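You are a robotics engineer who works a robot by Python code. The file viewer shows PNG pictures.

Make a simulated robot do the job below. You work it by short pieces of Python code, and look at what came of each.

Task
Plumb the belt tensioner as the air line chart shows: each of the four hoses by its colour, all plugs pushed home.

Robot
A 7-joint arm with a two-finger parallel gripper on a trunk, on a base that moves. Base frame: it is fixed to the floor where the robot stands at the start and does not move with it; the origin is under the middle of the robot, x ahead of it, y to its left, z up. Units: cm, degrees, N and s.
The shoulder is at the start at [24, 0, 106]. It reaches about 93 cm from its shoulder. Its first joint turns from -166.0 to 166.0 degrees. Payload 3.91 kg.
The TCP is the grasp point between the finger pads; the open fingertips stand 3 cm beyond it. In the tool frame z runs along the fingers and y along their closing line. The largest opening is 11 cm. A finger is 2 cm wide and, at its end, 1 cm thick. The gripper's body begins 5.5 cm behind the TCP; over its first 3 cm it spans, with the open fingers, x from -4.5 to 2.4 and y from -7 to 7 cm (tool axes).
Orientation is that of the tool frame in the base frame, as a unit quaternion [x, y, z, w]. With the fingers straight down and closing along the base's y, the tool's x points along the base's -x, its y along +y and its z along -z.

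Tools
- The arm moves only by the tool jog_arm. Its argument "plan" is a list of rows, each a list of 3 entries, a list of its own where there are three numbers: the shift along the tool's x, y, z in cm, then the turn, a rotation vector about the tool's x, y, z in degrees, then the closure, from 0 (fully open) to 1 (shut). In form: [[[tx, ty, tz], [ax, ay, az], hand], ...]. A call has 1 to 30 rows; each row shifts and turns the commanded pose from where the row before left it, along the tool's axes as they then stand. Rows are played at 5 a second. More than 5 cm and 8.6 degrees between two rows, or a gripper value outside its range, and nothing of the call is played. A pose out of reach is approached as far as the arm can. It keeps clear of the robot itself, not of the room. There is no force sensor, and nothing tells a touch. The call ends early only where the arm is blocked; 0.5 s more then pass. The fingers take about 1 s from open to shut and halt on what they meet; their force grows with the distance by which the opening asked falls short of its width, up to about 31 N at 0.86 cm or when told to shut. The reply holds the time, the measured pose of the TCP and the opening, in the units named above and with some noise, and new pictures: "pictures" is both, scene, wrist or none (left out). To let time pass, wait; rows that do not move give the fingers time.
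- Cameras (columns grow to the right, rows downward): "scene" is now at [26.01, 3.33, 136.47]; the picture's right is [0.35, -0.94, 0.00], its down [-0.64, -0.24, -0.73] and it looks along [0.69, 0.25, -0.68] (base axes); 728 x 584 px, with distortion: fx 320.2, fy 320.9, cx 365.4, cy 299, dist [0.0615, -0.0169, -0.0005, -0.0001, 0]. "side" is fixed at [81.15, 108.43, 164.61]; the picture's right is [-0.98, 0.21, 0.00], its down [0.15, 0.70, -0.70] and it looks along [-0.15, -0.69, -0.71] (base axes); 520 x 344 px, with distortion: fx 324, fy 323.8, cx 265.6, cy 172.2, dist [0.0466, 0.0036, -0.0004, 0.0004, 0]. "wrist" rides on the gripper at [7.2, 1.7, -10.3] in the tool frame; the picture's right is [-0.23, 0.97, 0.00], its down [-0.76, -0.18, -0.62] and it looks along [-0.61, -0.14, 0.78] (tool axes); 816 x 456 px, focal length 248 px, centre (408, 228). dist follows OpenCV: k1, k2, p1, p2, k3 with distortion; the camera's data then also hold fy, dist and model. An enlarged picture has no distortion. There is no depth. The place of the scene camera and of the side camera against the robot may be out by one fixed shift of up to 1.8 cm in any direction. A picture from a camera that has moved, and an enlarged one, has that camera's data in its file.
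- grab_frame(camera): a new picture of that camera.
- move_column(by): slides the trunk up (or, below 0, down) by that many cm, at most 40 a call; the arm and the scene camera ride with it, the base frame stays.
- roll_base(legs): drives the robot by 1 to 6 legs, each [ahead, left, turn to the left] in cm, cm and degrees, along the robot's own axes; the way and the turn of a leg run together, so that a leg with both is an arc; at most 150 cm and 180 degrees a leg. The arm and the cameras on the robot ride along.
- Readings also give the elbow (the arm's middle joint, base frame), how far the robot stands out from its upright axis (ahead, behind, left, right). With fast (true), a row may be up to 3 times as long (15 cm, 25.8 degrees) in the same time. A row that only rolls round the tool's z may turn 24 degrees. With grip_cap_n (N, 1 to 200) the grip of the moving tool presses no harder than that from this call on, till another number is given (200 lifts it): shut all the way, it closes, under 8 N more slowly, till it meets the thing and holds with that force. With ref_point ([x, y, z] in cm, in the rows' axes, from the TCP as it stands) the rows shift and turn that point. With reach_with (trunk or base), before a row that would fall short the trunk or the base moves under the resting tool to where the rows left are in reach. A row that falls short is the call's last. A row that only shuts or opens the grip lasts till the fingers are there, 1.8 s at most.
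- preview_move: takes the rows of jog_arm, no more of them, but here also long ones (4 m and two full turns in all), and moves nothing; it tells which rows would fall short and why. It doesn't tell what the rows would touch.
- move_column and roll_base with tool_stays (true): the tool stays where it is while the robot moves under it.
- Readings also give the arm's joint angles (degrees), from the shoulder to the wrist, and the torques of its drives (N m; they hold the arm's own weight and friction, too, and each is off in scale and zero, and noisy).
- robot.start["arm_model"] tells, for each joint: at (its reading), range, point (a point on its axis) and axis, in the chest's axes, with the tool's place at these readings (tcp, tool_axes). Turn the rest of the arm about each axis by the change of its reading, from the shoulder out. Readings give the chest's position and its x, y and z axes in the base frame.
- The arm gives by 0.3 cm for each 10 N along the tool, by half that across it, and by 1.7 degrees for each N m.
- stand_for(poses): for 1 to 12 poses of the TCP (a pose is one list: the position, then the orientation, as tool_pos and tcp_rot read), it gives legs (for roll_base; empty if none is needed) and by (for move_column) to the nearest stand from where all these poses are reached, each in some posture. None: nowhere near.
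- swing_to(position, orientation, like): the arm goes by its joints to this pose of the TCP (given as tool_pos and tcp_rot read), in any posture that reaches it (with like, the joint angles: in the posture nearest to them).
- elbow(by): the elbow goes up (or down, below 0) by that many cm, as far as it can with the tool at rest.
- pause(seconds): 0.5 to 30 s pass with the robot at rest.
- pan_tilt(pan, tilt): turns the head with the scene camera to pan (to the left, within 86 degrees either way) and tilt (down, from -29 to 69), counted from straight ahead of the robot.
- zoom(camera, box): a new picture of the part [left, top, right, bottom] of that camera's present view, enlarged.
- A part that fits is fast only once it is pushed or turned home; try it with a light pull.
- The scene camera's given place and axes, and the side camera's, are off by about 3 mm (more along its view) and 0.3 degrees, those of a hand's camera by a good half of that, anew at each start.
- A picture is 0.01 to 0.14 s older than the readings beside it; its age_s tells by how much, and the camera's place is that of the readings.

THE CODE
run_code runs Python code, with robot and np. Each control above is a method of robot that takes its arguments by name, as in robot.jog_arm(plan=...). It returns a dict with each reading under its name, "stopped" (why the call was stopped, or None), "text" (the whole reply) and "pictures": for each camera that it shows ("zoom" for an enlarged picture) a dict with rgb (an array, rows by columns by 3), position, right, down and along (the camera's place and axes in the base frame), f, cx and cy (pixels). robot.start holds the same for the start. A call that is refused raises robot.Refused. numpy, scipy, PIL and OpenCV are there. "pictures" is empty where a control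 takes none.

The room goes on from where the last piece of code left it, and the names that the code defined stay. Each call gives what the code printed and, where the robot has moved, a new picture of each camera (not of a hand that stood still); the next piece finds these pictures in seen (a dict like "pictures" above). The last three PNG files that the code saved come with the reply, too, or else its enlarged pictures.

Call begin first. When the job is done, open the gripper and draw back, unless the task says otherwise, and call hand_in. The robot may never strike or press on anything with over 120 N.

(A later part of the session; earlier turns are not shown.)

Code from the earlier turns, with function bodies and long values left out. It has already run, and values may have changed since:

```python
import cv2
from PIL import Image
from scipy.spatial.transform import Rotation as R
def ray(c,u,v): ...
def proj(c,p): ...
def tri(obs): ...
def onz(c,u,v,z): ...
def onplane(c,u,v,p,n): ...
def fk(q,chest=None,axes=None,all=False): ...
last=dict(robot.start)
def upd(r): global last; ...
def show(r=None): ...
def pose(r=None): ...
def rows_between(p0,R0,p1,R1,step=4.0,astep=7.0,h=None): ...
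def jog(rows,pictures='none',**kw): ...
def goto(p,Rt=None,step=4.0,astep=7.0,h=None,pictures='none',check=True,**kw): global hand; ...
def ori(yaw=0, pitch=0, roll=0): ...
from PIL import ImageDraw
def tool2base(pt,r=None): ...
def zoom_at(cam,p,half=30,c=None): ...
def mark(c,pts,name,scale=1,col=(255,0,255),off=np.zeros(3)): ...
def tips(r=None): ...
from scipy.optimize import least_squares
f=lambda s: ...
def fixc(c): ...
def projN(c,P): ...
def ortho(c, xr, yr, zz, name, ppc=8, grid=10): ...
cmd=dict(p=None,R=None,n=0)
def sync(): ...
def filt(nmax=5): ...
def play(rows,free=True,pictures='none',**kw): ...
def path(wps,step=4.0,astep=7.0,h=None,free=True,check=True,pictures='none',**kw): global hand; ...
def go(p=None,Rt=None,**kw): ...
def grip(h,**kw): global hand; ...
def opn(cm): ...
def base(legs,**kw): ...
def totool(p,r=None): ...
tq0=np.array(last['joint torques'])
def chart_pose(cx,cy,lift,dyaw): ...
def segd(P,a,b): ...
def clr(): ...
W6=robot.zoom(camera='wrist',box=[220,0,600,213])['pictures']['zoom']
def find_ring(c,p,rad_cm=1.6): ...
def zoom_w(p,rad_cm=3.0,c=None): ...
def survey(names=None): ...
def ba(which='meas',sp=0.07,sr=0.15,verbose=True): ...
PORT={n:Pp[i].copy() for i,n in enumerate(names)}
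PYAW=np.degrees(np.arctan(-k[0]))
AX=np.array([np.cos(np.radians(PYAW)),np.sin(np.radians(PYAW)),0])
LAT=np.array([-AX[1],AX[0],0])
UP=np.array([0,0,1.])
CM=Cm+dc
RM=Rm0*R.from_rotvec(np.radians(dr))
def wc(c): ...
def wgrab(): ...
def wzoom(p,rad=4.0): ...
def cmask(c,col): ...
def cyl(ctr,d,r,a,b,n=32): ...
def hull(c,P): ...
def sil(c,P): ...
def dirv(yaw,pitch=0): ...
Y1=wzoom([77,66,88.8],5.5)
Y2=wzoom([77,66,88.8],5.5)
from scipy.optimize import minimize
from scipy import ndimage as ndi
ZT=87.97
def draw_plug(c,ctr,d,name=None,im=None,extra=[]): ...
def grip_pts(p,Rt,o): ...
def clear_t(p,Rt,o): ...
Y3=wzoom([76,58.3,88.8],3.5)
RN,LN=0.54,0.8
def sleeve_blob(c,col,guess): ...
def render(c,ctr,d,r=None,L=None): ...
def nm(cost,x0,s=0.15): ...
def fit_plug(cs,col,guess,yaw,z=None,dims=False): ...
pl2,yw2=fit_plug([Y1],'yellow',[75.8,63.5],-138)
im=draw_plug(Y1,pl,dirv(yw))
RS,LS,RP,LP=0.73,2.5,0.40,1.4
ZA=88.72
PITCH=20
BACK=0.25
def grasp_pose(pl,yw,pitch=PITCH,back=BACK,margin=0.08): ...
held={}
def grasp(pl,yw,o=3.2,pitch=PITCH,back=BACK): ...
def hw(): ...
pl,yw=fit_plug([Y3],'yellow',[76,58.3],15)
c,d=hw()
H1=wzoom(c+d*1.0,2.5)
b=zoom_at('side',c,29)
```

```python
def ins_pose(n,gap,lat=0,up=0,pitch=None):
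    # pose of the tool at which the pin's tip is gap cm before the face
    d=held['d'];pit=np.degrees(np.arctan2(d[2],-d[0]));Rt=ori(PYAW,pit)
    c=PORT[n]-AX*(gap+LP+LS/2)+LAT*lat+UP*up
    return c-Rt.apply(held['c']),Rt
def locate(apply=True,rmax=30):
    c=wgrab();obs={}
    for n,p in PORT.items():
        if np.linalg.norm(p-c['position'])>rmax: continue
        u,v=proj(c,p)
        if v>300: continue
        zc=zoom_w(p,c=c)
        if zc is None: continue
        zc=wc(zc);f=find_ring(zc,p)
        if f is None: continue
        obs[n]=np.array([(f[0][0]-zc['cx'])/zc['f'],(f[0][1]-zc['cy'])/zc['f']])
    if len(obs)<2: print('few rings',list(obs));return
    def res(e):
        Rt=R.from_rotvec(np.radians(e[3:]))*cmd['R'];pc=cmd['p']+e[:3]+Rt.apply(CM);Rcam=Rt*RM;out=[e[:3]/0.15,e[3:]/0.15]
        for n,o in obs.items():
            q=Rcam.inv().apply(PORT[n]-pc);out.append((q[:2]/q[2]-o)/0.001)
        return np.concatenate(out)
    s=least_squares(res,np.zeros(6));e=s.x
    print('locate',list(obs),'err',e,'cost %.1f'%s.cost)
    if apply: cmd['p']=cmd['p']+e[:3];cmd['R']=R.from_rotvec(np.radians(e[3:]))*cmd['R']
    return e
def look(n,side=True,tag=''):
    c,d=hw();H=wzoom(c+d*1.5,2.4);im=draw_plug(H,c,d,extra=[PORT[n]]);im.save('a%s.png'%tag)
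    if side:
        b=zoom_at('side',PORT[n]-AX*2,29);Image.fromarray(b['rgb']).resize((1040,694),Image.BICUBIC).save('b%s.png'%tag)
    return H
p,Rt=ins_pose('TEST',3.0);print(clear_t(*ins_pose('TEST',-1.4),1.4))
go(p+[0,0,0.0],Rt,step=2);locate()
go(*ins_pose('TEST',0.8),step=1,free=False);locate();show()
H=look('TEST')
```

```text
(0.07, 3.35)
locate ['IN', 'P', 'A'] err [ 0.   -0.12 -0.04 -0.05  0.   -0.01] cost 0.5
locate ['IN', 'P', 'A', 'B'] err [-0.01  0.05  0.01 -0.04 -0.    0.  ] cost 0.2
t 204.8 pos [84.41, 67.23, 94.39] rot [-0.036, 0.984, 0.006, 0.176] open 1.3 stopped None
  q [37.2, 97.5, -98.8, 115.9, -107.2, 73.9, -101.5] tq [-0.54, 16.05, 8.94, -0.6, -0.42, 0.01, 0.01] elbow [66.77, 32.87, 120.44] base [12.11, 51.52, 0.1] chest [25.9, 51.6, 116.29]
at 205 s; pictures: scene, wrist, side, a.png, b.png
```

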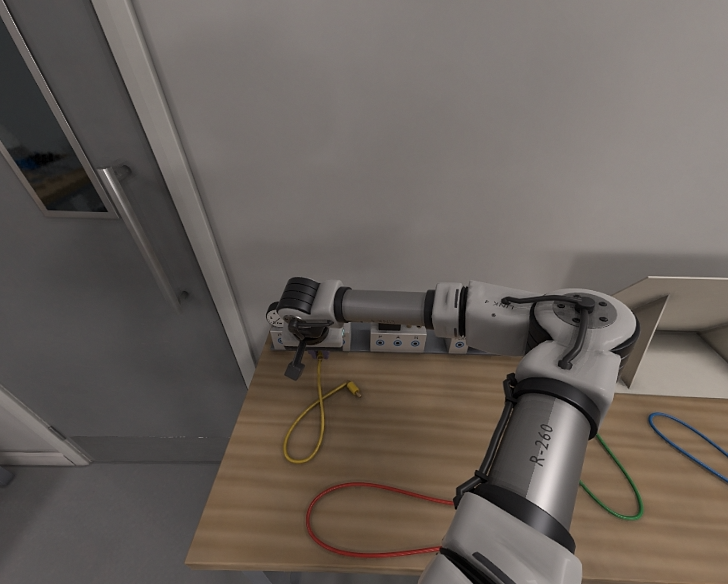

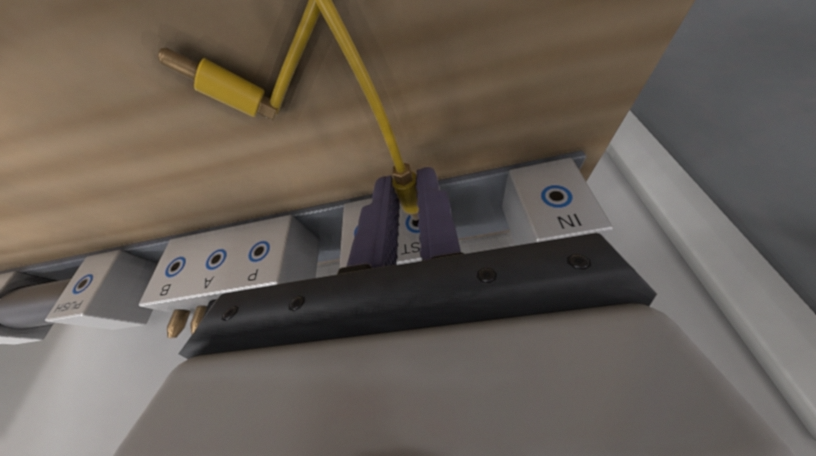

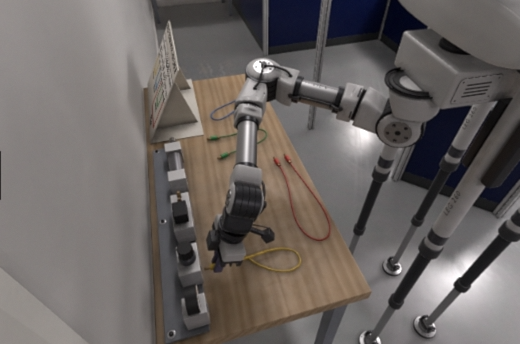

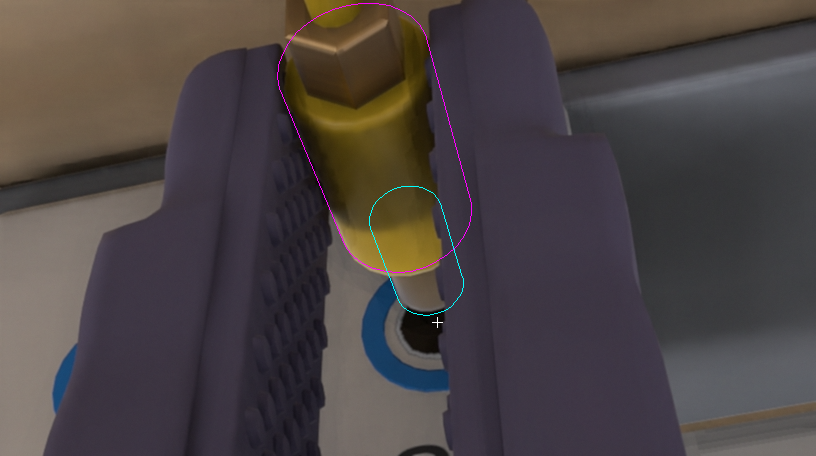

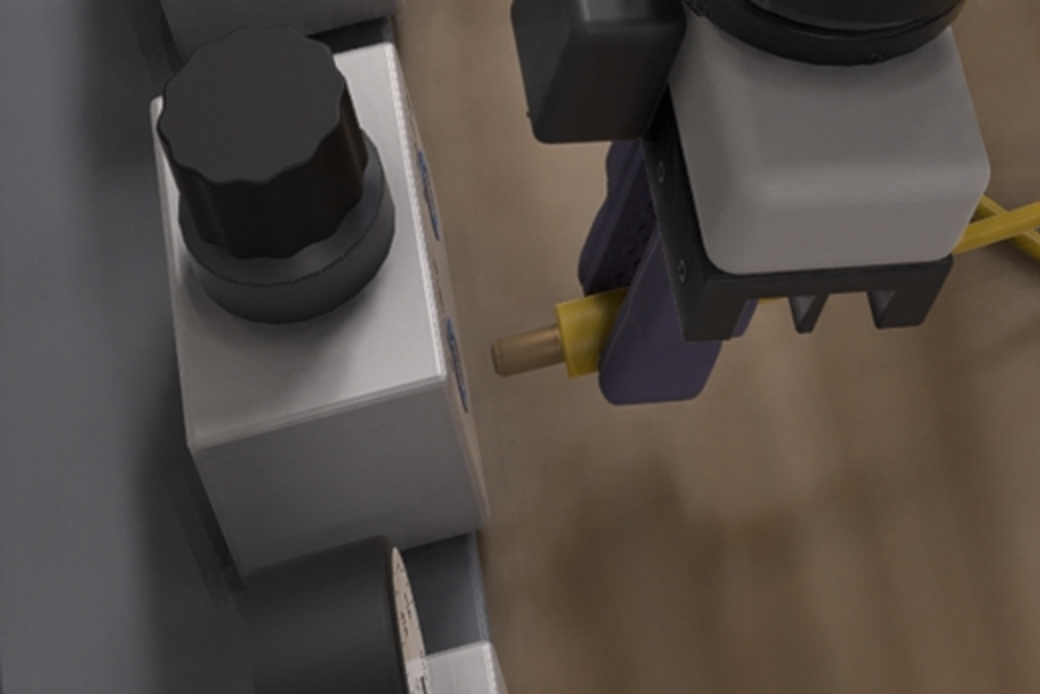

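```python
go(*ins_pose('TEST',1.5),step=1,free=False)
go(*ins_pose('IN',1.5),step=2,free=False);locate()
go(*ins_pose('IN',0.4),step=0.5,free=False);locate()
go(*ins_pose('IN',0.25),step=0.5,free=False);show()
H=look('IN')
```

```text
locate ['TEST', 'OUT'] err [-0.01 -0.03  0.06 -0.03 -0.01 -0.  ] cost 0.2
locate ['TEST', 'OUT', 'P'] err [-0.02  0.04 -0.05 -0.02  0.    0.01] cost 0.2
t 208.5 pos [84.28, 76.77, 94.45] rot [-0.037, 0.984, 0.007, 0.176] open 1.37 stopped None
  q [22.5, 96.9, -99.0, 107.7, -106.5, 76.6, -95.5] tq [-0.53, 16.56, 8.85, -0.67, -0.34, -0.16, -0.04] elbow [70.05, 41.15, 120.3] base [12.11, 51.52, 0.1] chest [25.9, 51.61, 116.29]
at 209 s; pictures: scene, wrist, side, a.png, b.png
```

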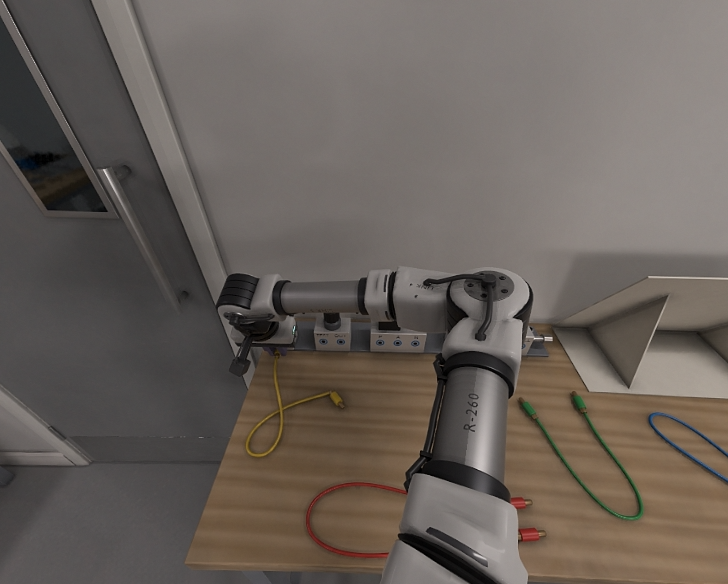

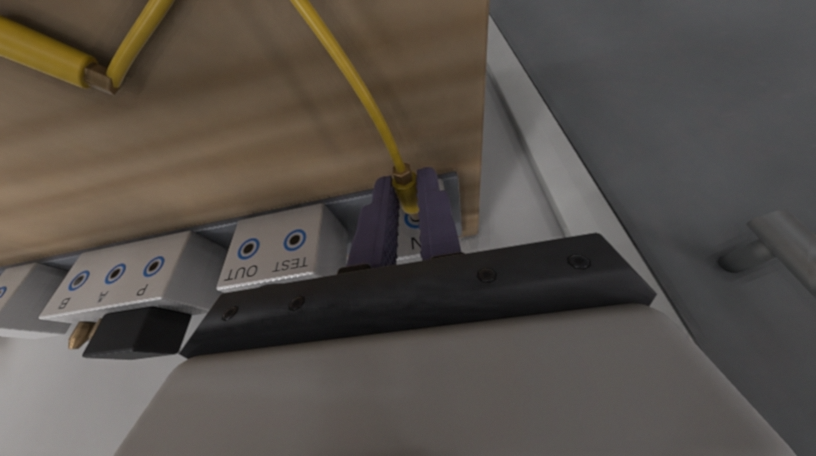

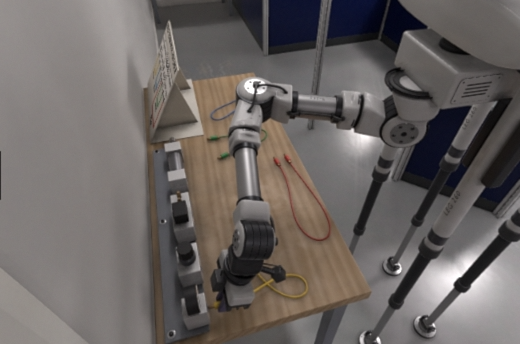

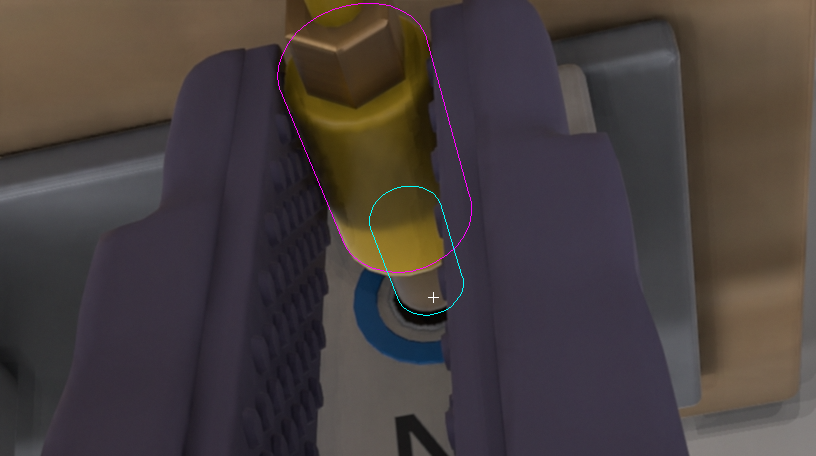

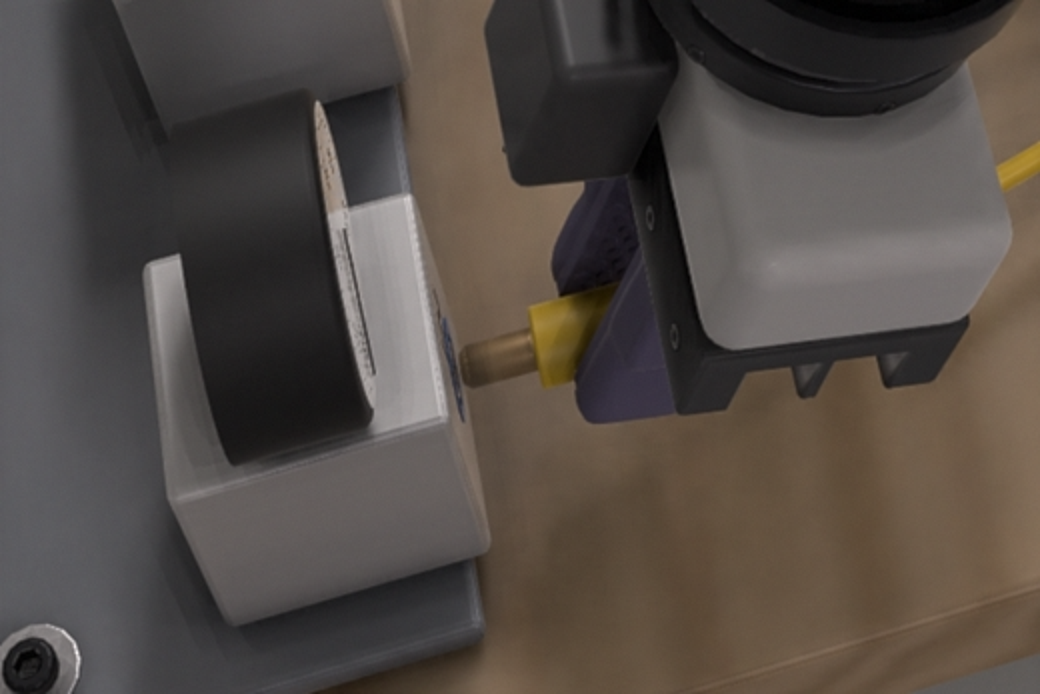

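```python
def force(tq0,pt=None):
    q=np.array(last['joint angles']);ch=np.array(last['chest position']);P,Rm=fk(q,ch)
    loc=held['c'] if pt is None else pt
    J=[]
    for i in range(7):
        dq=q.copy();dq[i]+=0.01;P2,R2=fk(dq,ch);J.append((P2+R2@loc-P-Rm@loc)/100/np.radians(0.01))
    J=np.array(J);w=1/np.array([0.5,0.7,0.5,0.5,0.12,0.12,0.1])
    F=np.linalg.lstsq(J*w[:,None],(np.array(last['joint torques'])-tq0)*w,rcond=None)[0]
    return np.array([F@AX,F@LAT,F[2]])
def push(n,gaps,fmax=25,lat=0,up=0,tq=None):
    global tq0
    if tq is None: tq0=np.array(last['joint torques'])
    for g in gaps:
        go(*ins_pose(n,g,lat,up),step=0.15,free=False,check=False)
        e=pose()[0]-cmd['p'];F=force(tq0)
        print('gap %.2f'%g,'F',F,'dev',np.array([e@AX,e@LAT,e[2]]),'open',last['opening'])
        if np.linalg.norm(F)>fmax: print('force limit');return False
    return True
push('IN',[0.0,-0.25,-0.5,-0.8,-1.1,-1.3],fmax=15)
H=look('IN')
```

```text
gap 0.00 F [ 0.48 -0.38 -0.22] dev [-0.    0.06  0.05] open 1.37
gap -0.25 F [ 1.41 -0.95  0.76] dev [ 0.    0.13 -0.  ] open 1.37
gap -0.50 F [ 4.69 -0.53  1.09] dev [-0.11  0.06  0.11] open 1.37
gap -0.80 F [ 4.27 -0.28 -0.  ] dev [-0.1  -0.03  0.02] open 1.37
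gap -1.10 F [ 8.54  0.7  -0.09] dev [-0.33  0.1   0.05] open 1.37
gap -1.30 F [11.38  1.16 -0.19] dev [-0.56 -0.02  0.02] open 1.37
at 213 s; pictures: scene, wrist, side, a.png, b.png
```

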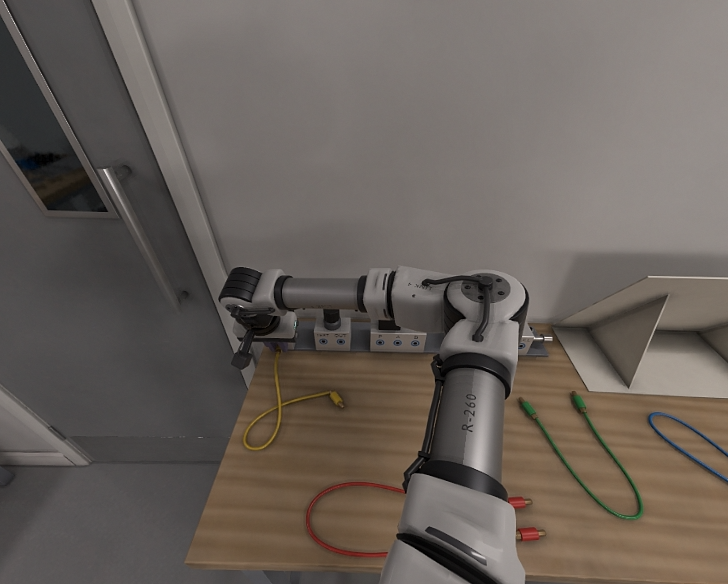

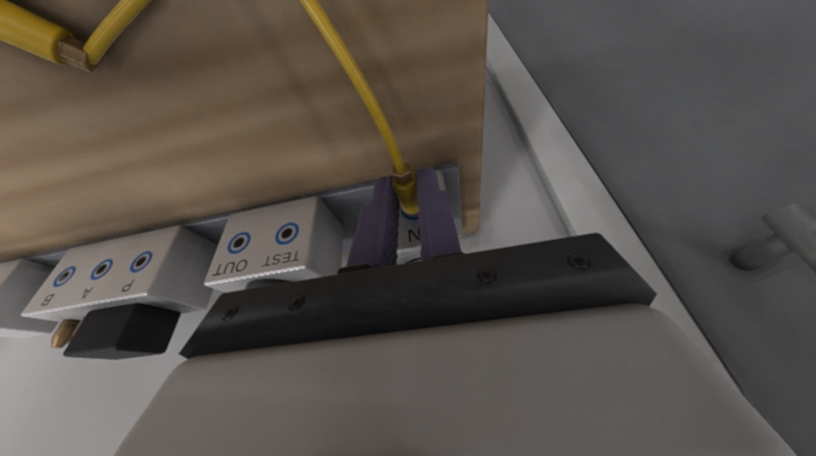

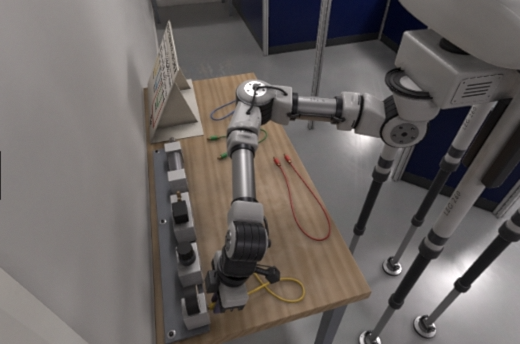

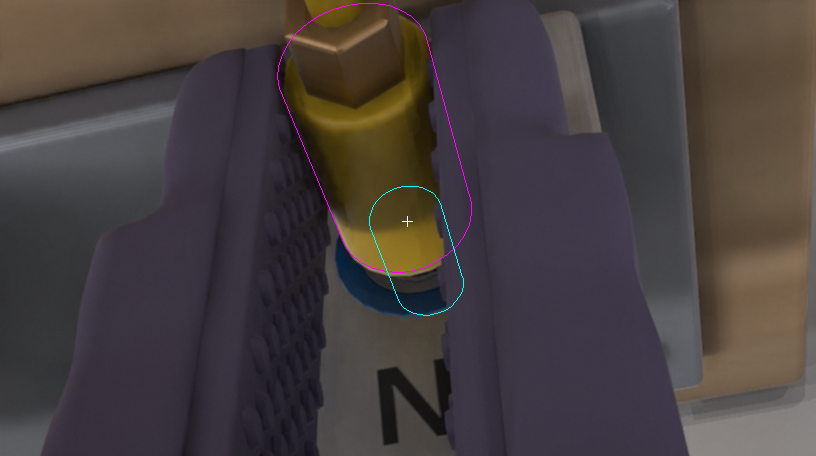

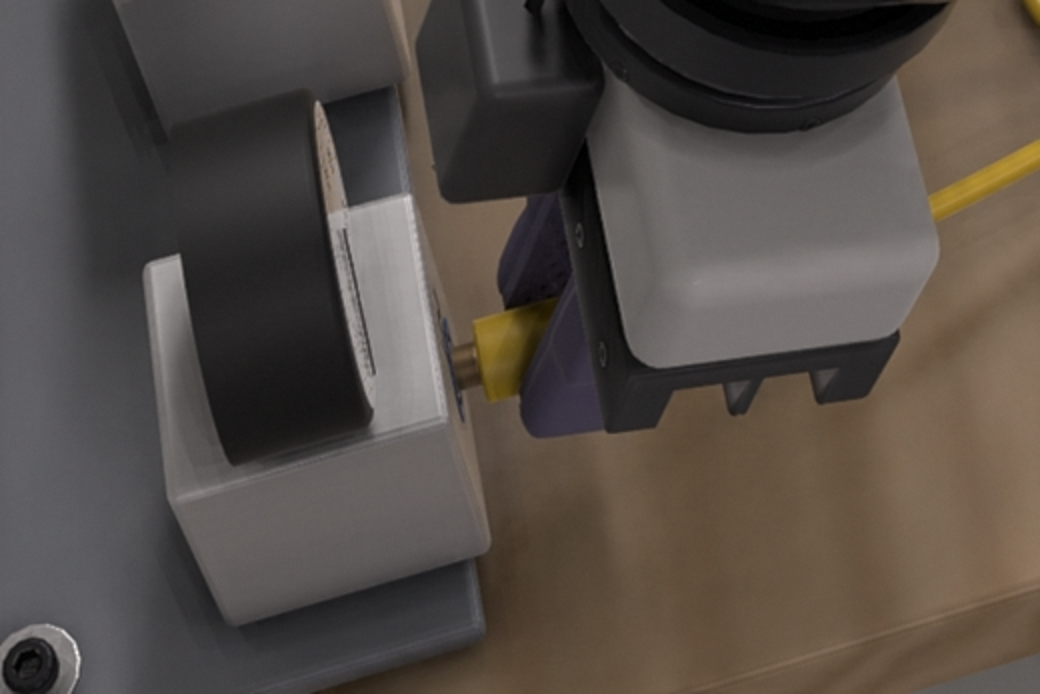

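```python
push('IN',[-1.5,-1.7,-1.9,-2.1,-2.3],fmax=28,tq=tq0)
H=look('IN')
```

```text
gap -1.50 F [13.68 -0.01 -1.37] dev [-0.6  -0.06  0.04] open 1.37
gap -1.70 F [11.99  1.5  -1.63] dev [-0.42  0.04  0.15] open 1.37
gap -1.90 F [12.57  1.54 -0.39] dev [-0.55  0.03  0.13] open 1.37
gap -2.10 F [18.46  2.42 -0.44] dev [-0.73  0.03  0.14] open 1.37
gap -2.30 F [20.84  3.03  0.02] dev [-0.93  0.03  0.15] open 1.37
at 216 s; pictures: scene, wrist, side, a.png, b.png
```

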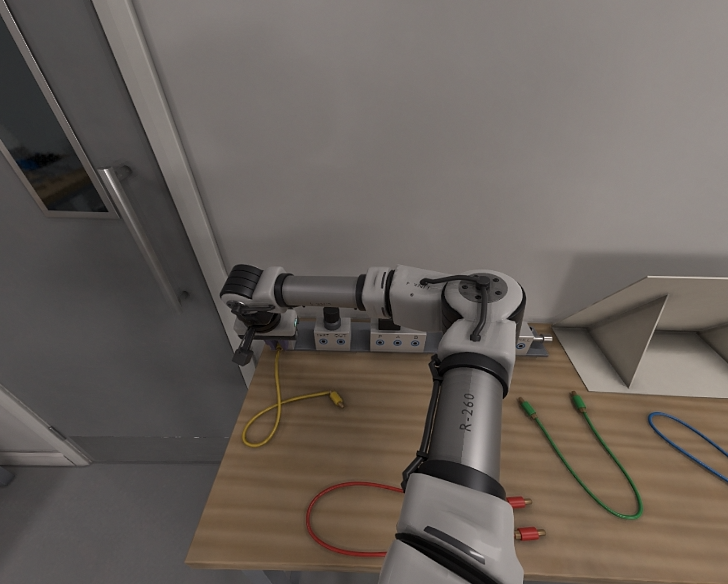

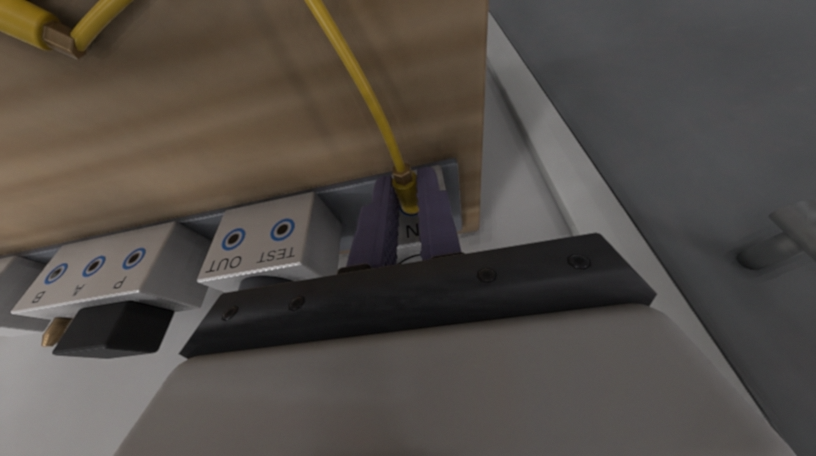

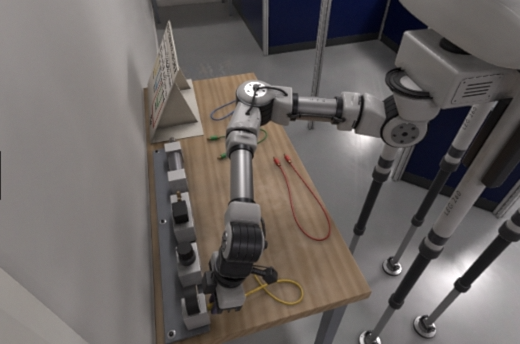

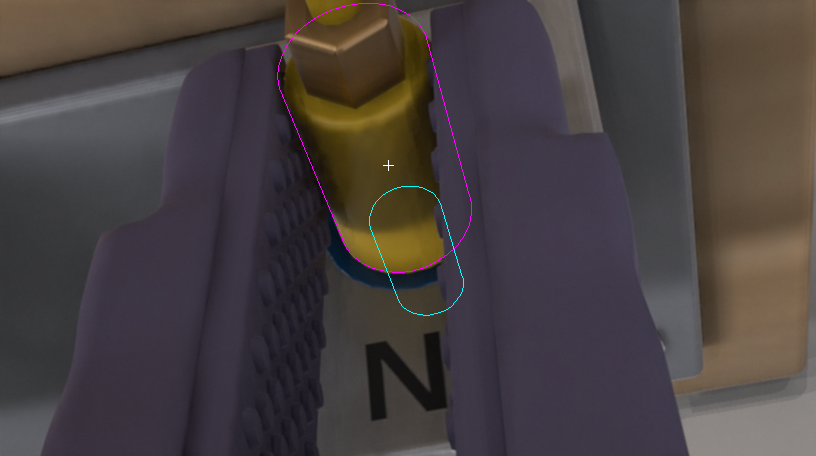

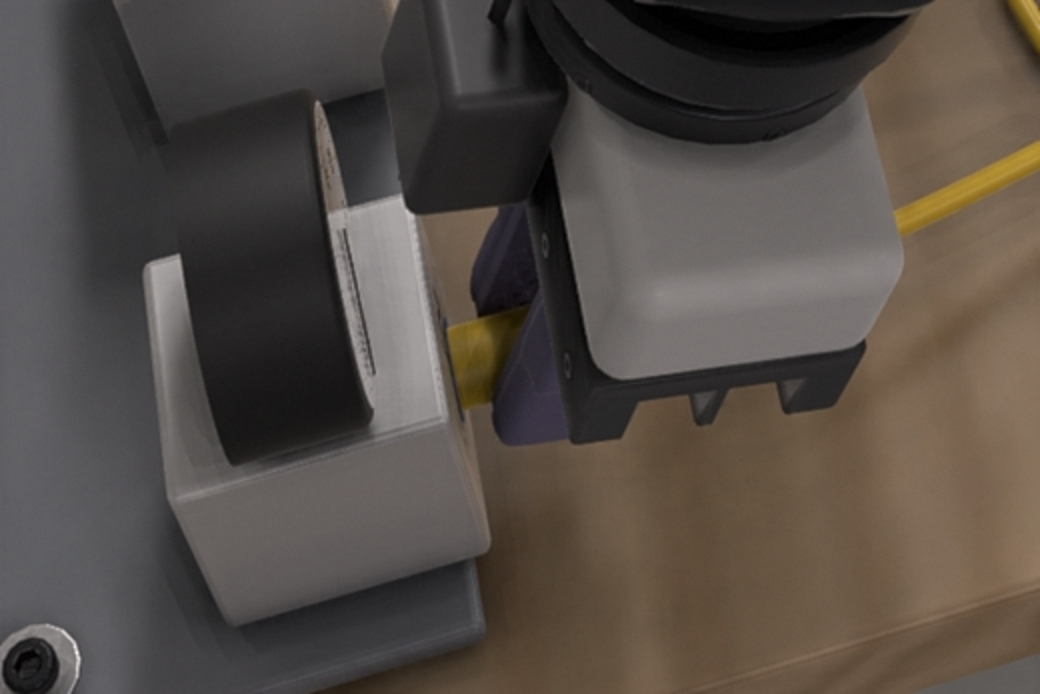

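```python
push('IN',[-1.8,-1.4,-1.25,-1.1],fmax=28,tq=tq0)
look('IN',tag='0')
push('IN',[-1.6,-2.0,-1.4],fmax=28,tq=tq0)
def release(o=2.6):
    grip(opn(o))
    go(cmd['p']+cmd['R'].apply([0,0,-2.5])-AX*0.3,None,step=1,free=False)
    go(cmd['p']+UP*3-AX*3,None,step=2)
release()
b=zoom_at('side',PORT['IN']-AX*2,29);Image.fromarray(b['rgb']).resize((1040,694),Image.BICUBIC).save('b.png')
```

```text
gap -1.80 F [11.97  1.42  0.06] dev [-0.44  0.03  0.13] open 1.37
gap -1.40 F [ 3.05 -0.46  0.57] dev [-0.06  0.03  0.1 ] open 1.37
gap -1.25 F [-2.06 -1.26  1.05] dev [0.08 0.03 0.09] open 1.37
gap -1.10 F [-4.43 -1.53  0.47] dev [ 0.23  0.07 -0.02] open 1.37
gap -1.60 F [6.21 0.27 1.76] dev [-0.24  0.07  0.02] open 1.37
gap -2.00 F [15.42  2.64 -0.33] dev [-0.68  0.02  0.14] open 1.37
gap -1.40 F [ 2.35 -0.01  0.6 ] dev [-0.1   0.01  0.11] open 1.37
at 225 s; pictures: scene, wrist, side, a0.png, b0.png, b.png
```

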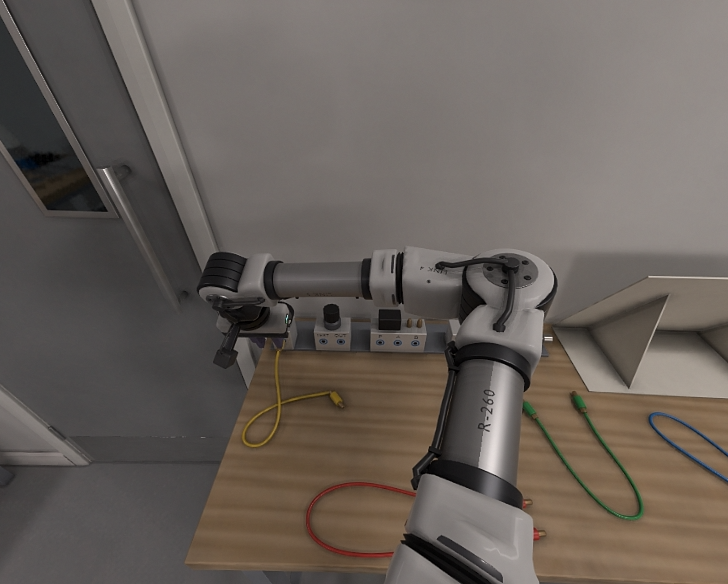

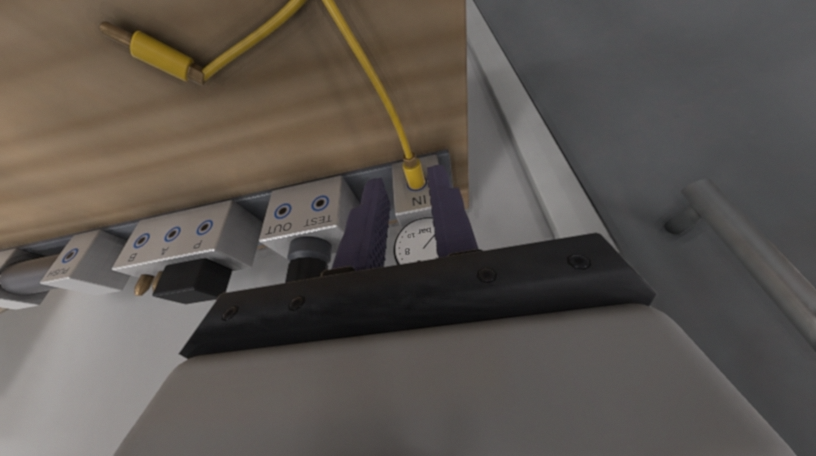

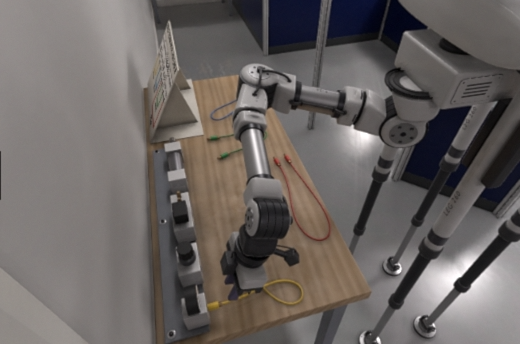

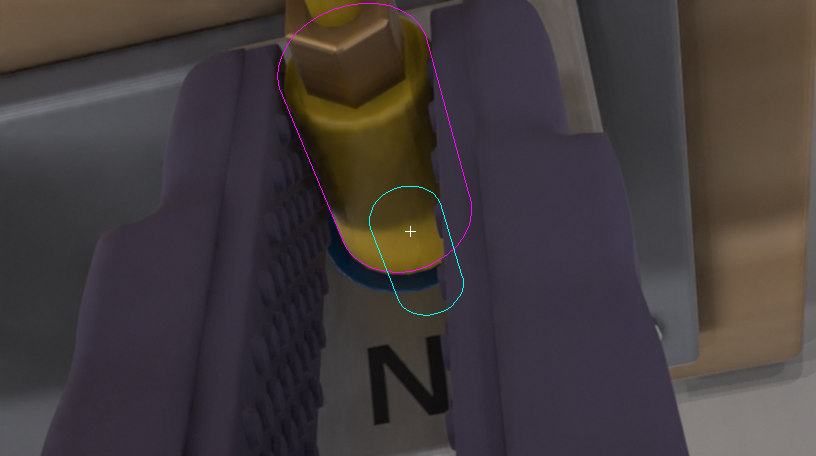

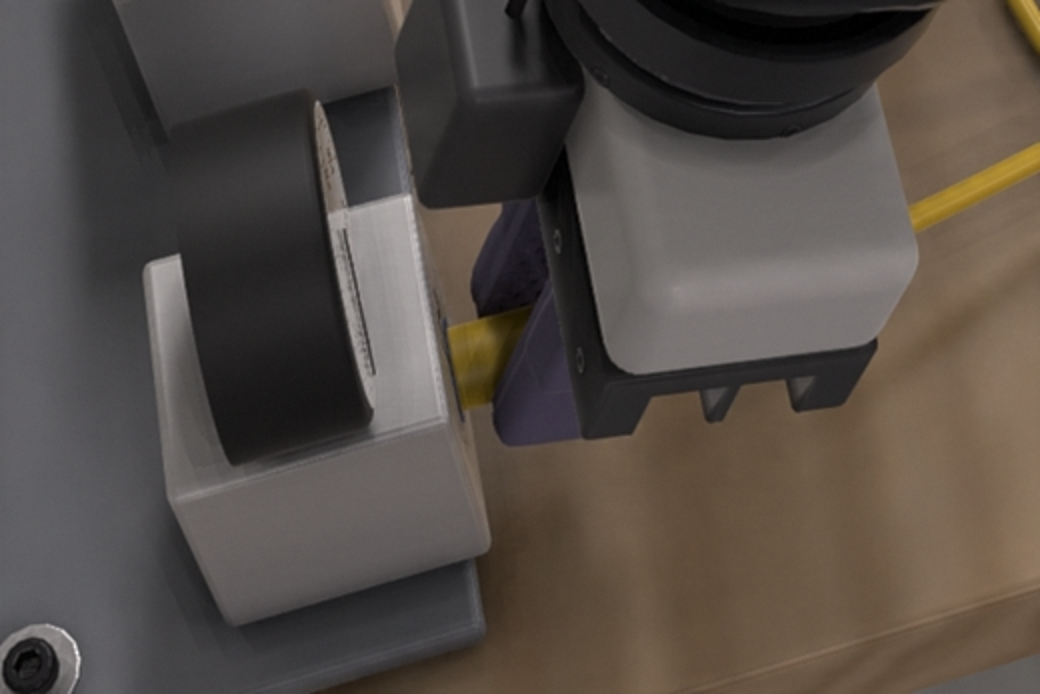

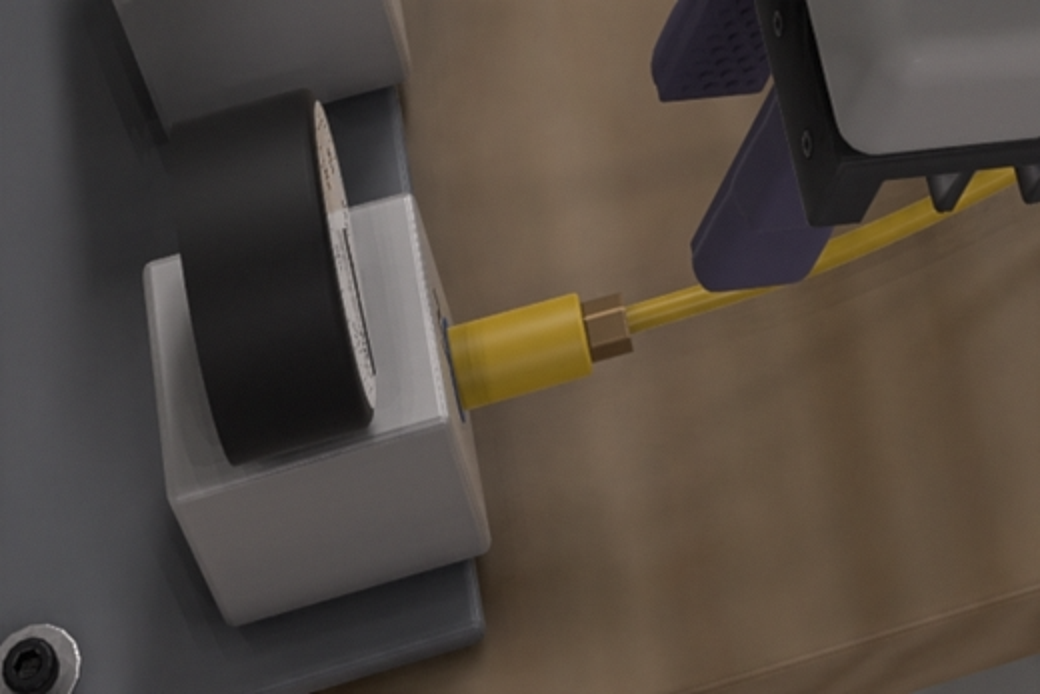

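```python
go([77,64,98],ori(-20,10),h=opn(5),step=3)
Y=wzoom([76.5,62.8,88.8],4)
pl,yw=fit_plug([Y],'yellow',[76.5,62.8],-135)
draw_plug(Y,pl,dirv(yw),'a.png')
for pit in (20,10,0): print(pit,clear_t(*grasp_pose(pl,yw,pit),3.2))
```

```text
fit [76.68 62.7 ] yaw -137.3 [] cost 0.024
20 (-1.59, 0.11)
10 (0.15, 0.11)
0 (2.14, 0.11)
at 226 s; pictures: scene, wrist, side, a.png
```

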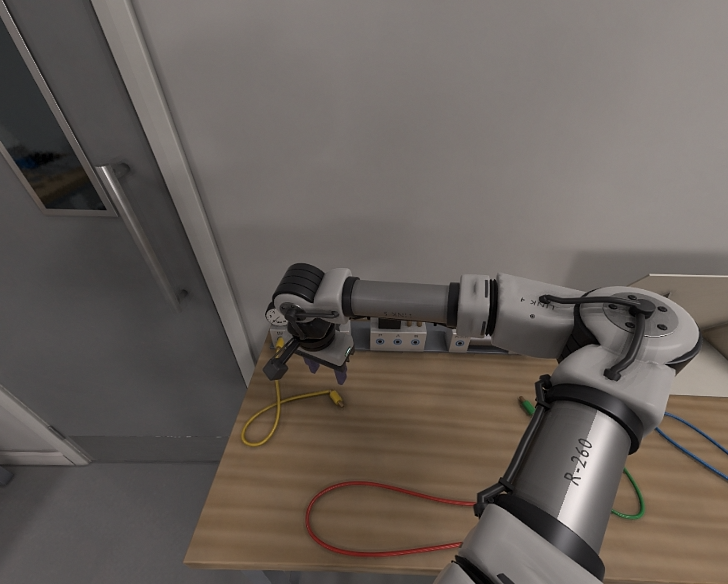

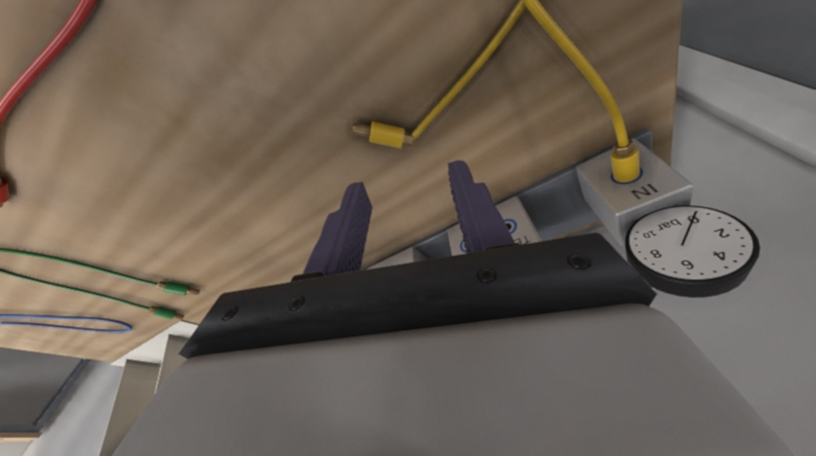

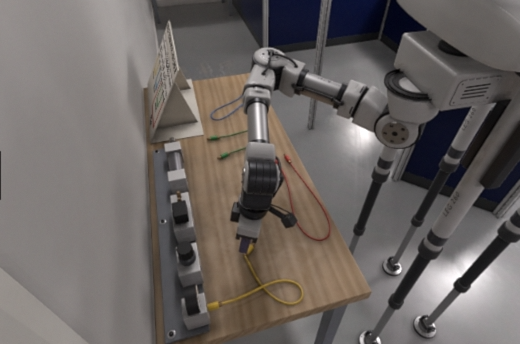

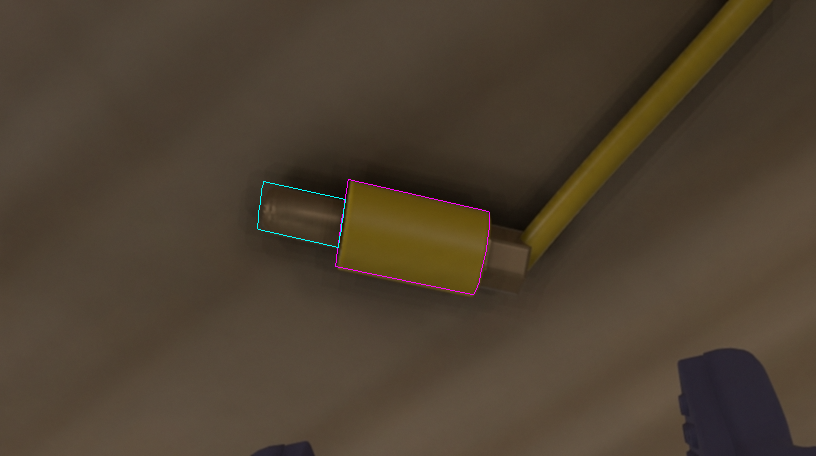

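```python
path([([73,62,99],ori(-70,0)),([74.5,62,98],ori(yw,0))],h=opn(3.2),astep=8)
grasp(pl,yw,pitch=0,back=0)
def turn_plug(to_c,to_yaw,from_yaw,lift=1.2):
    c,d=hw();p0,R0=cmd['p'].copy(),cmd['R'];wps=[(p0+UP*lift,R0)]
    n=int(np.ceil(abs(to_yaw-from_yaw)/25))+1
    for s in np.linspace(0,1,n+1)[1:]:
        Rt=R.from_euler('z',(to_yaw-from_yaw)*s,degrees=True)*R0;cc=c+(np.array([to_c[0],to_c[1],c[2]])-c)*s
        wps.append((cc-Rt.apply(held['c'])+UP*lift,Rt))
    wps.append((wps[-1][0]-UP*(lift-0.05),None))
    for p,Rt in wps[:-1]: assert clear_t(p,Rt,1.5)[0]>1,clear_t(p,Rt,1.5)
    path(wps,step=1.0,astep=7)
turn_plug([77.5,65.5],4,yw)
grip(opn(3.2));go(cmd['p']+UP*4,None,step=2)
go([76,65.5,95.5],ori(4,15),h=opn(5))
Y=wzoom([77.5,65.5,88.8],3.5)
pl,yw=fit_plug([Y],'yellow',[77.5,65.5],4)
draw_plug(Y,pl,dirv(yw),'a.png')
```

```text
t 232.3 pos [76.73, 62.8, 90.96] rot [0.931, 0.364, -0.001, -0.002] open 3.17 stopped None
  q [43.5, 95.3, -101.0, 119.0, -90.5, 77.7, 32.5] tq [0.2, 15.46, 8.29, 0.29, 0.04, -0.04, -0.07] elbow [64.61, 29.93, 119.22] base [12.11, 51.52, 0.1] chest [25.88, 51.74, 116.63]
t 234.7 pos [76.73, 62.8, 90.96] rot [0.931, 0.364, -0.001, -0.002] open 1.33 stopped None
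  q [43.5, 95.3, -101.0, 119.0, -90.5, 77.7, 32.5] tq [-0.2, 14.86, 8.11, 0.05, 0.02, -0.04, -0.01] elbow [64.61, 29.93, 119.22] base [12.11, 51.52, 0.1] chest [25.88, 51.74, 116.63]
{'c': array([-0.02,  0.  ,  2.34]), 'd': array([-1.,  0.,  0.])}
Traceback (most recent call last):
  File "code48", line 17, in <module>
    pl,yw=fit_plug([Y],'yellow',[77.5,65.5],4)
          ~~~~~~~~^^^^^^^^^^^^^^^^^^^^^^^^^^^^
  File "code40", line 25, in fit_plug
    bl=[sleeve_blob(c,col,g) for c in cs];g=onz(cs[0],*bl[0][1],z)
        ~~~~~~~~~~~^^^^^^^^^
  File "code40", line 9, in sleeve_blob
    j=1+np.argmin(np.linalg.norm(cen[1:]-uv,axis=1))
        ~~~~~~~~~^^^^^^^^^^^^^^^^^^^^^^^^^^^^^^^^^^^
ValueError: attempt to get argmin of an empty sequence
at 244 s; pictures: scene, wrist, side, 477_zoom.png
```

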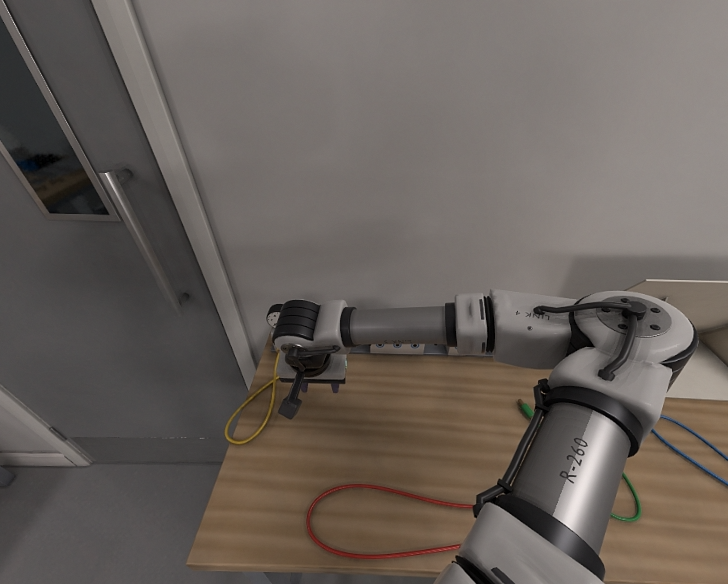

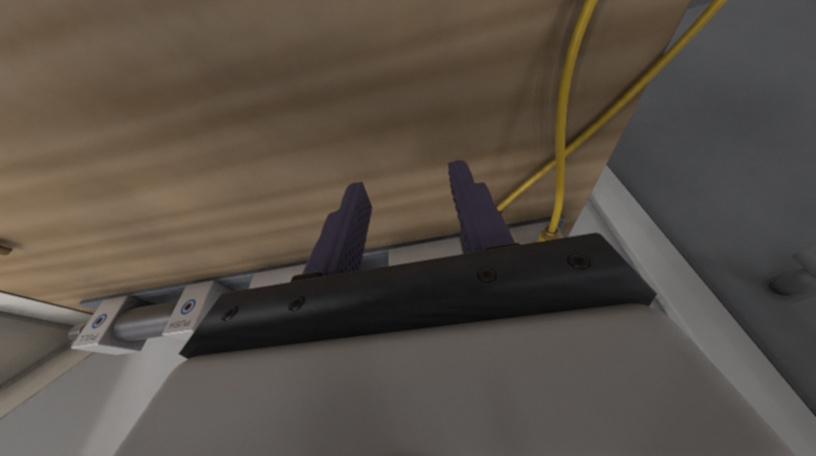

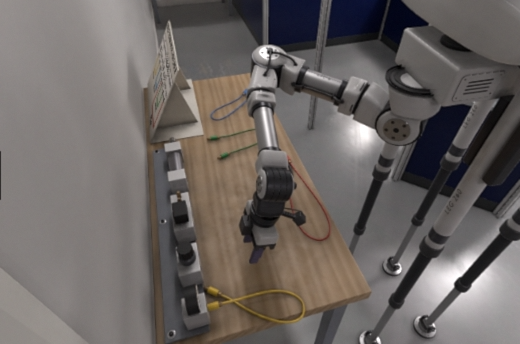

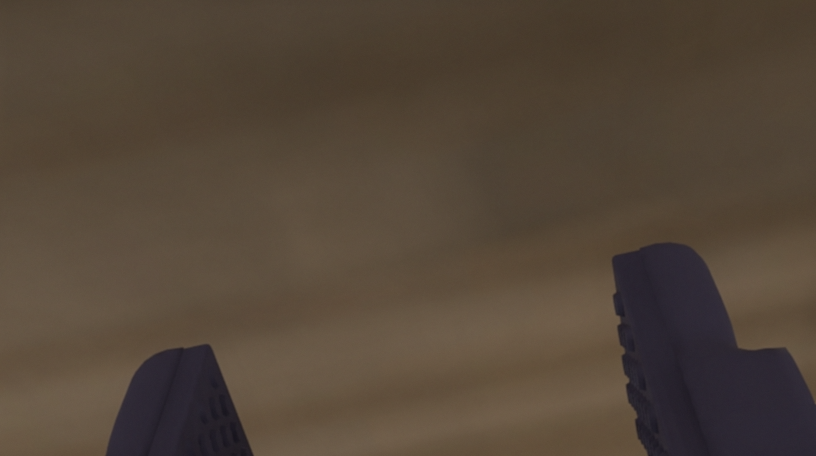

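```python
go([80,70,99],ori(4,22),h=opn(7))
Y=wzoom([85,72,88.8],6)
pl,yw=fit_plug([Y],'yellow',[86,72],-30)
draw_plug(Y,pl,dirv(yw),'a.png')
b=robot.zoom(camera='side',box=[170,240,330,344])['pictures']['zoom'];Image.fromarray(b['rgb']).resize((1040,694),Image.BICUBIC).save('b.png')
for pit in (20,25,30): print(pit,clear_t(*grasp_pose(pl,yw,pit),3.2))
```

```text
fit [86.75 72.12] yaw -36.9 [] cost 0.080
20 (-3.58, 0.11)
25 (-2.94, 0.11)
30 (-2.29, 0.11)
at 245 s; pictures: scene, wrist, side, a.png, b.png
```

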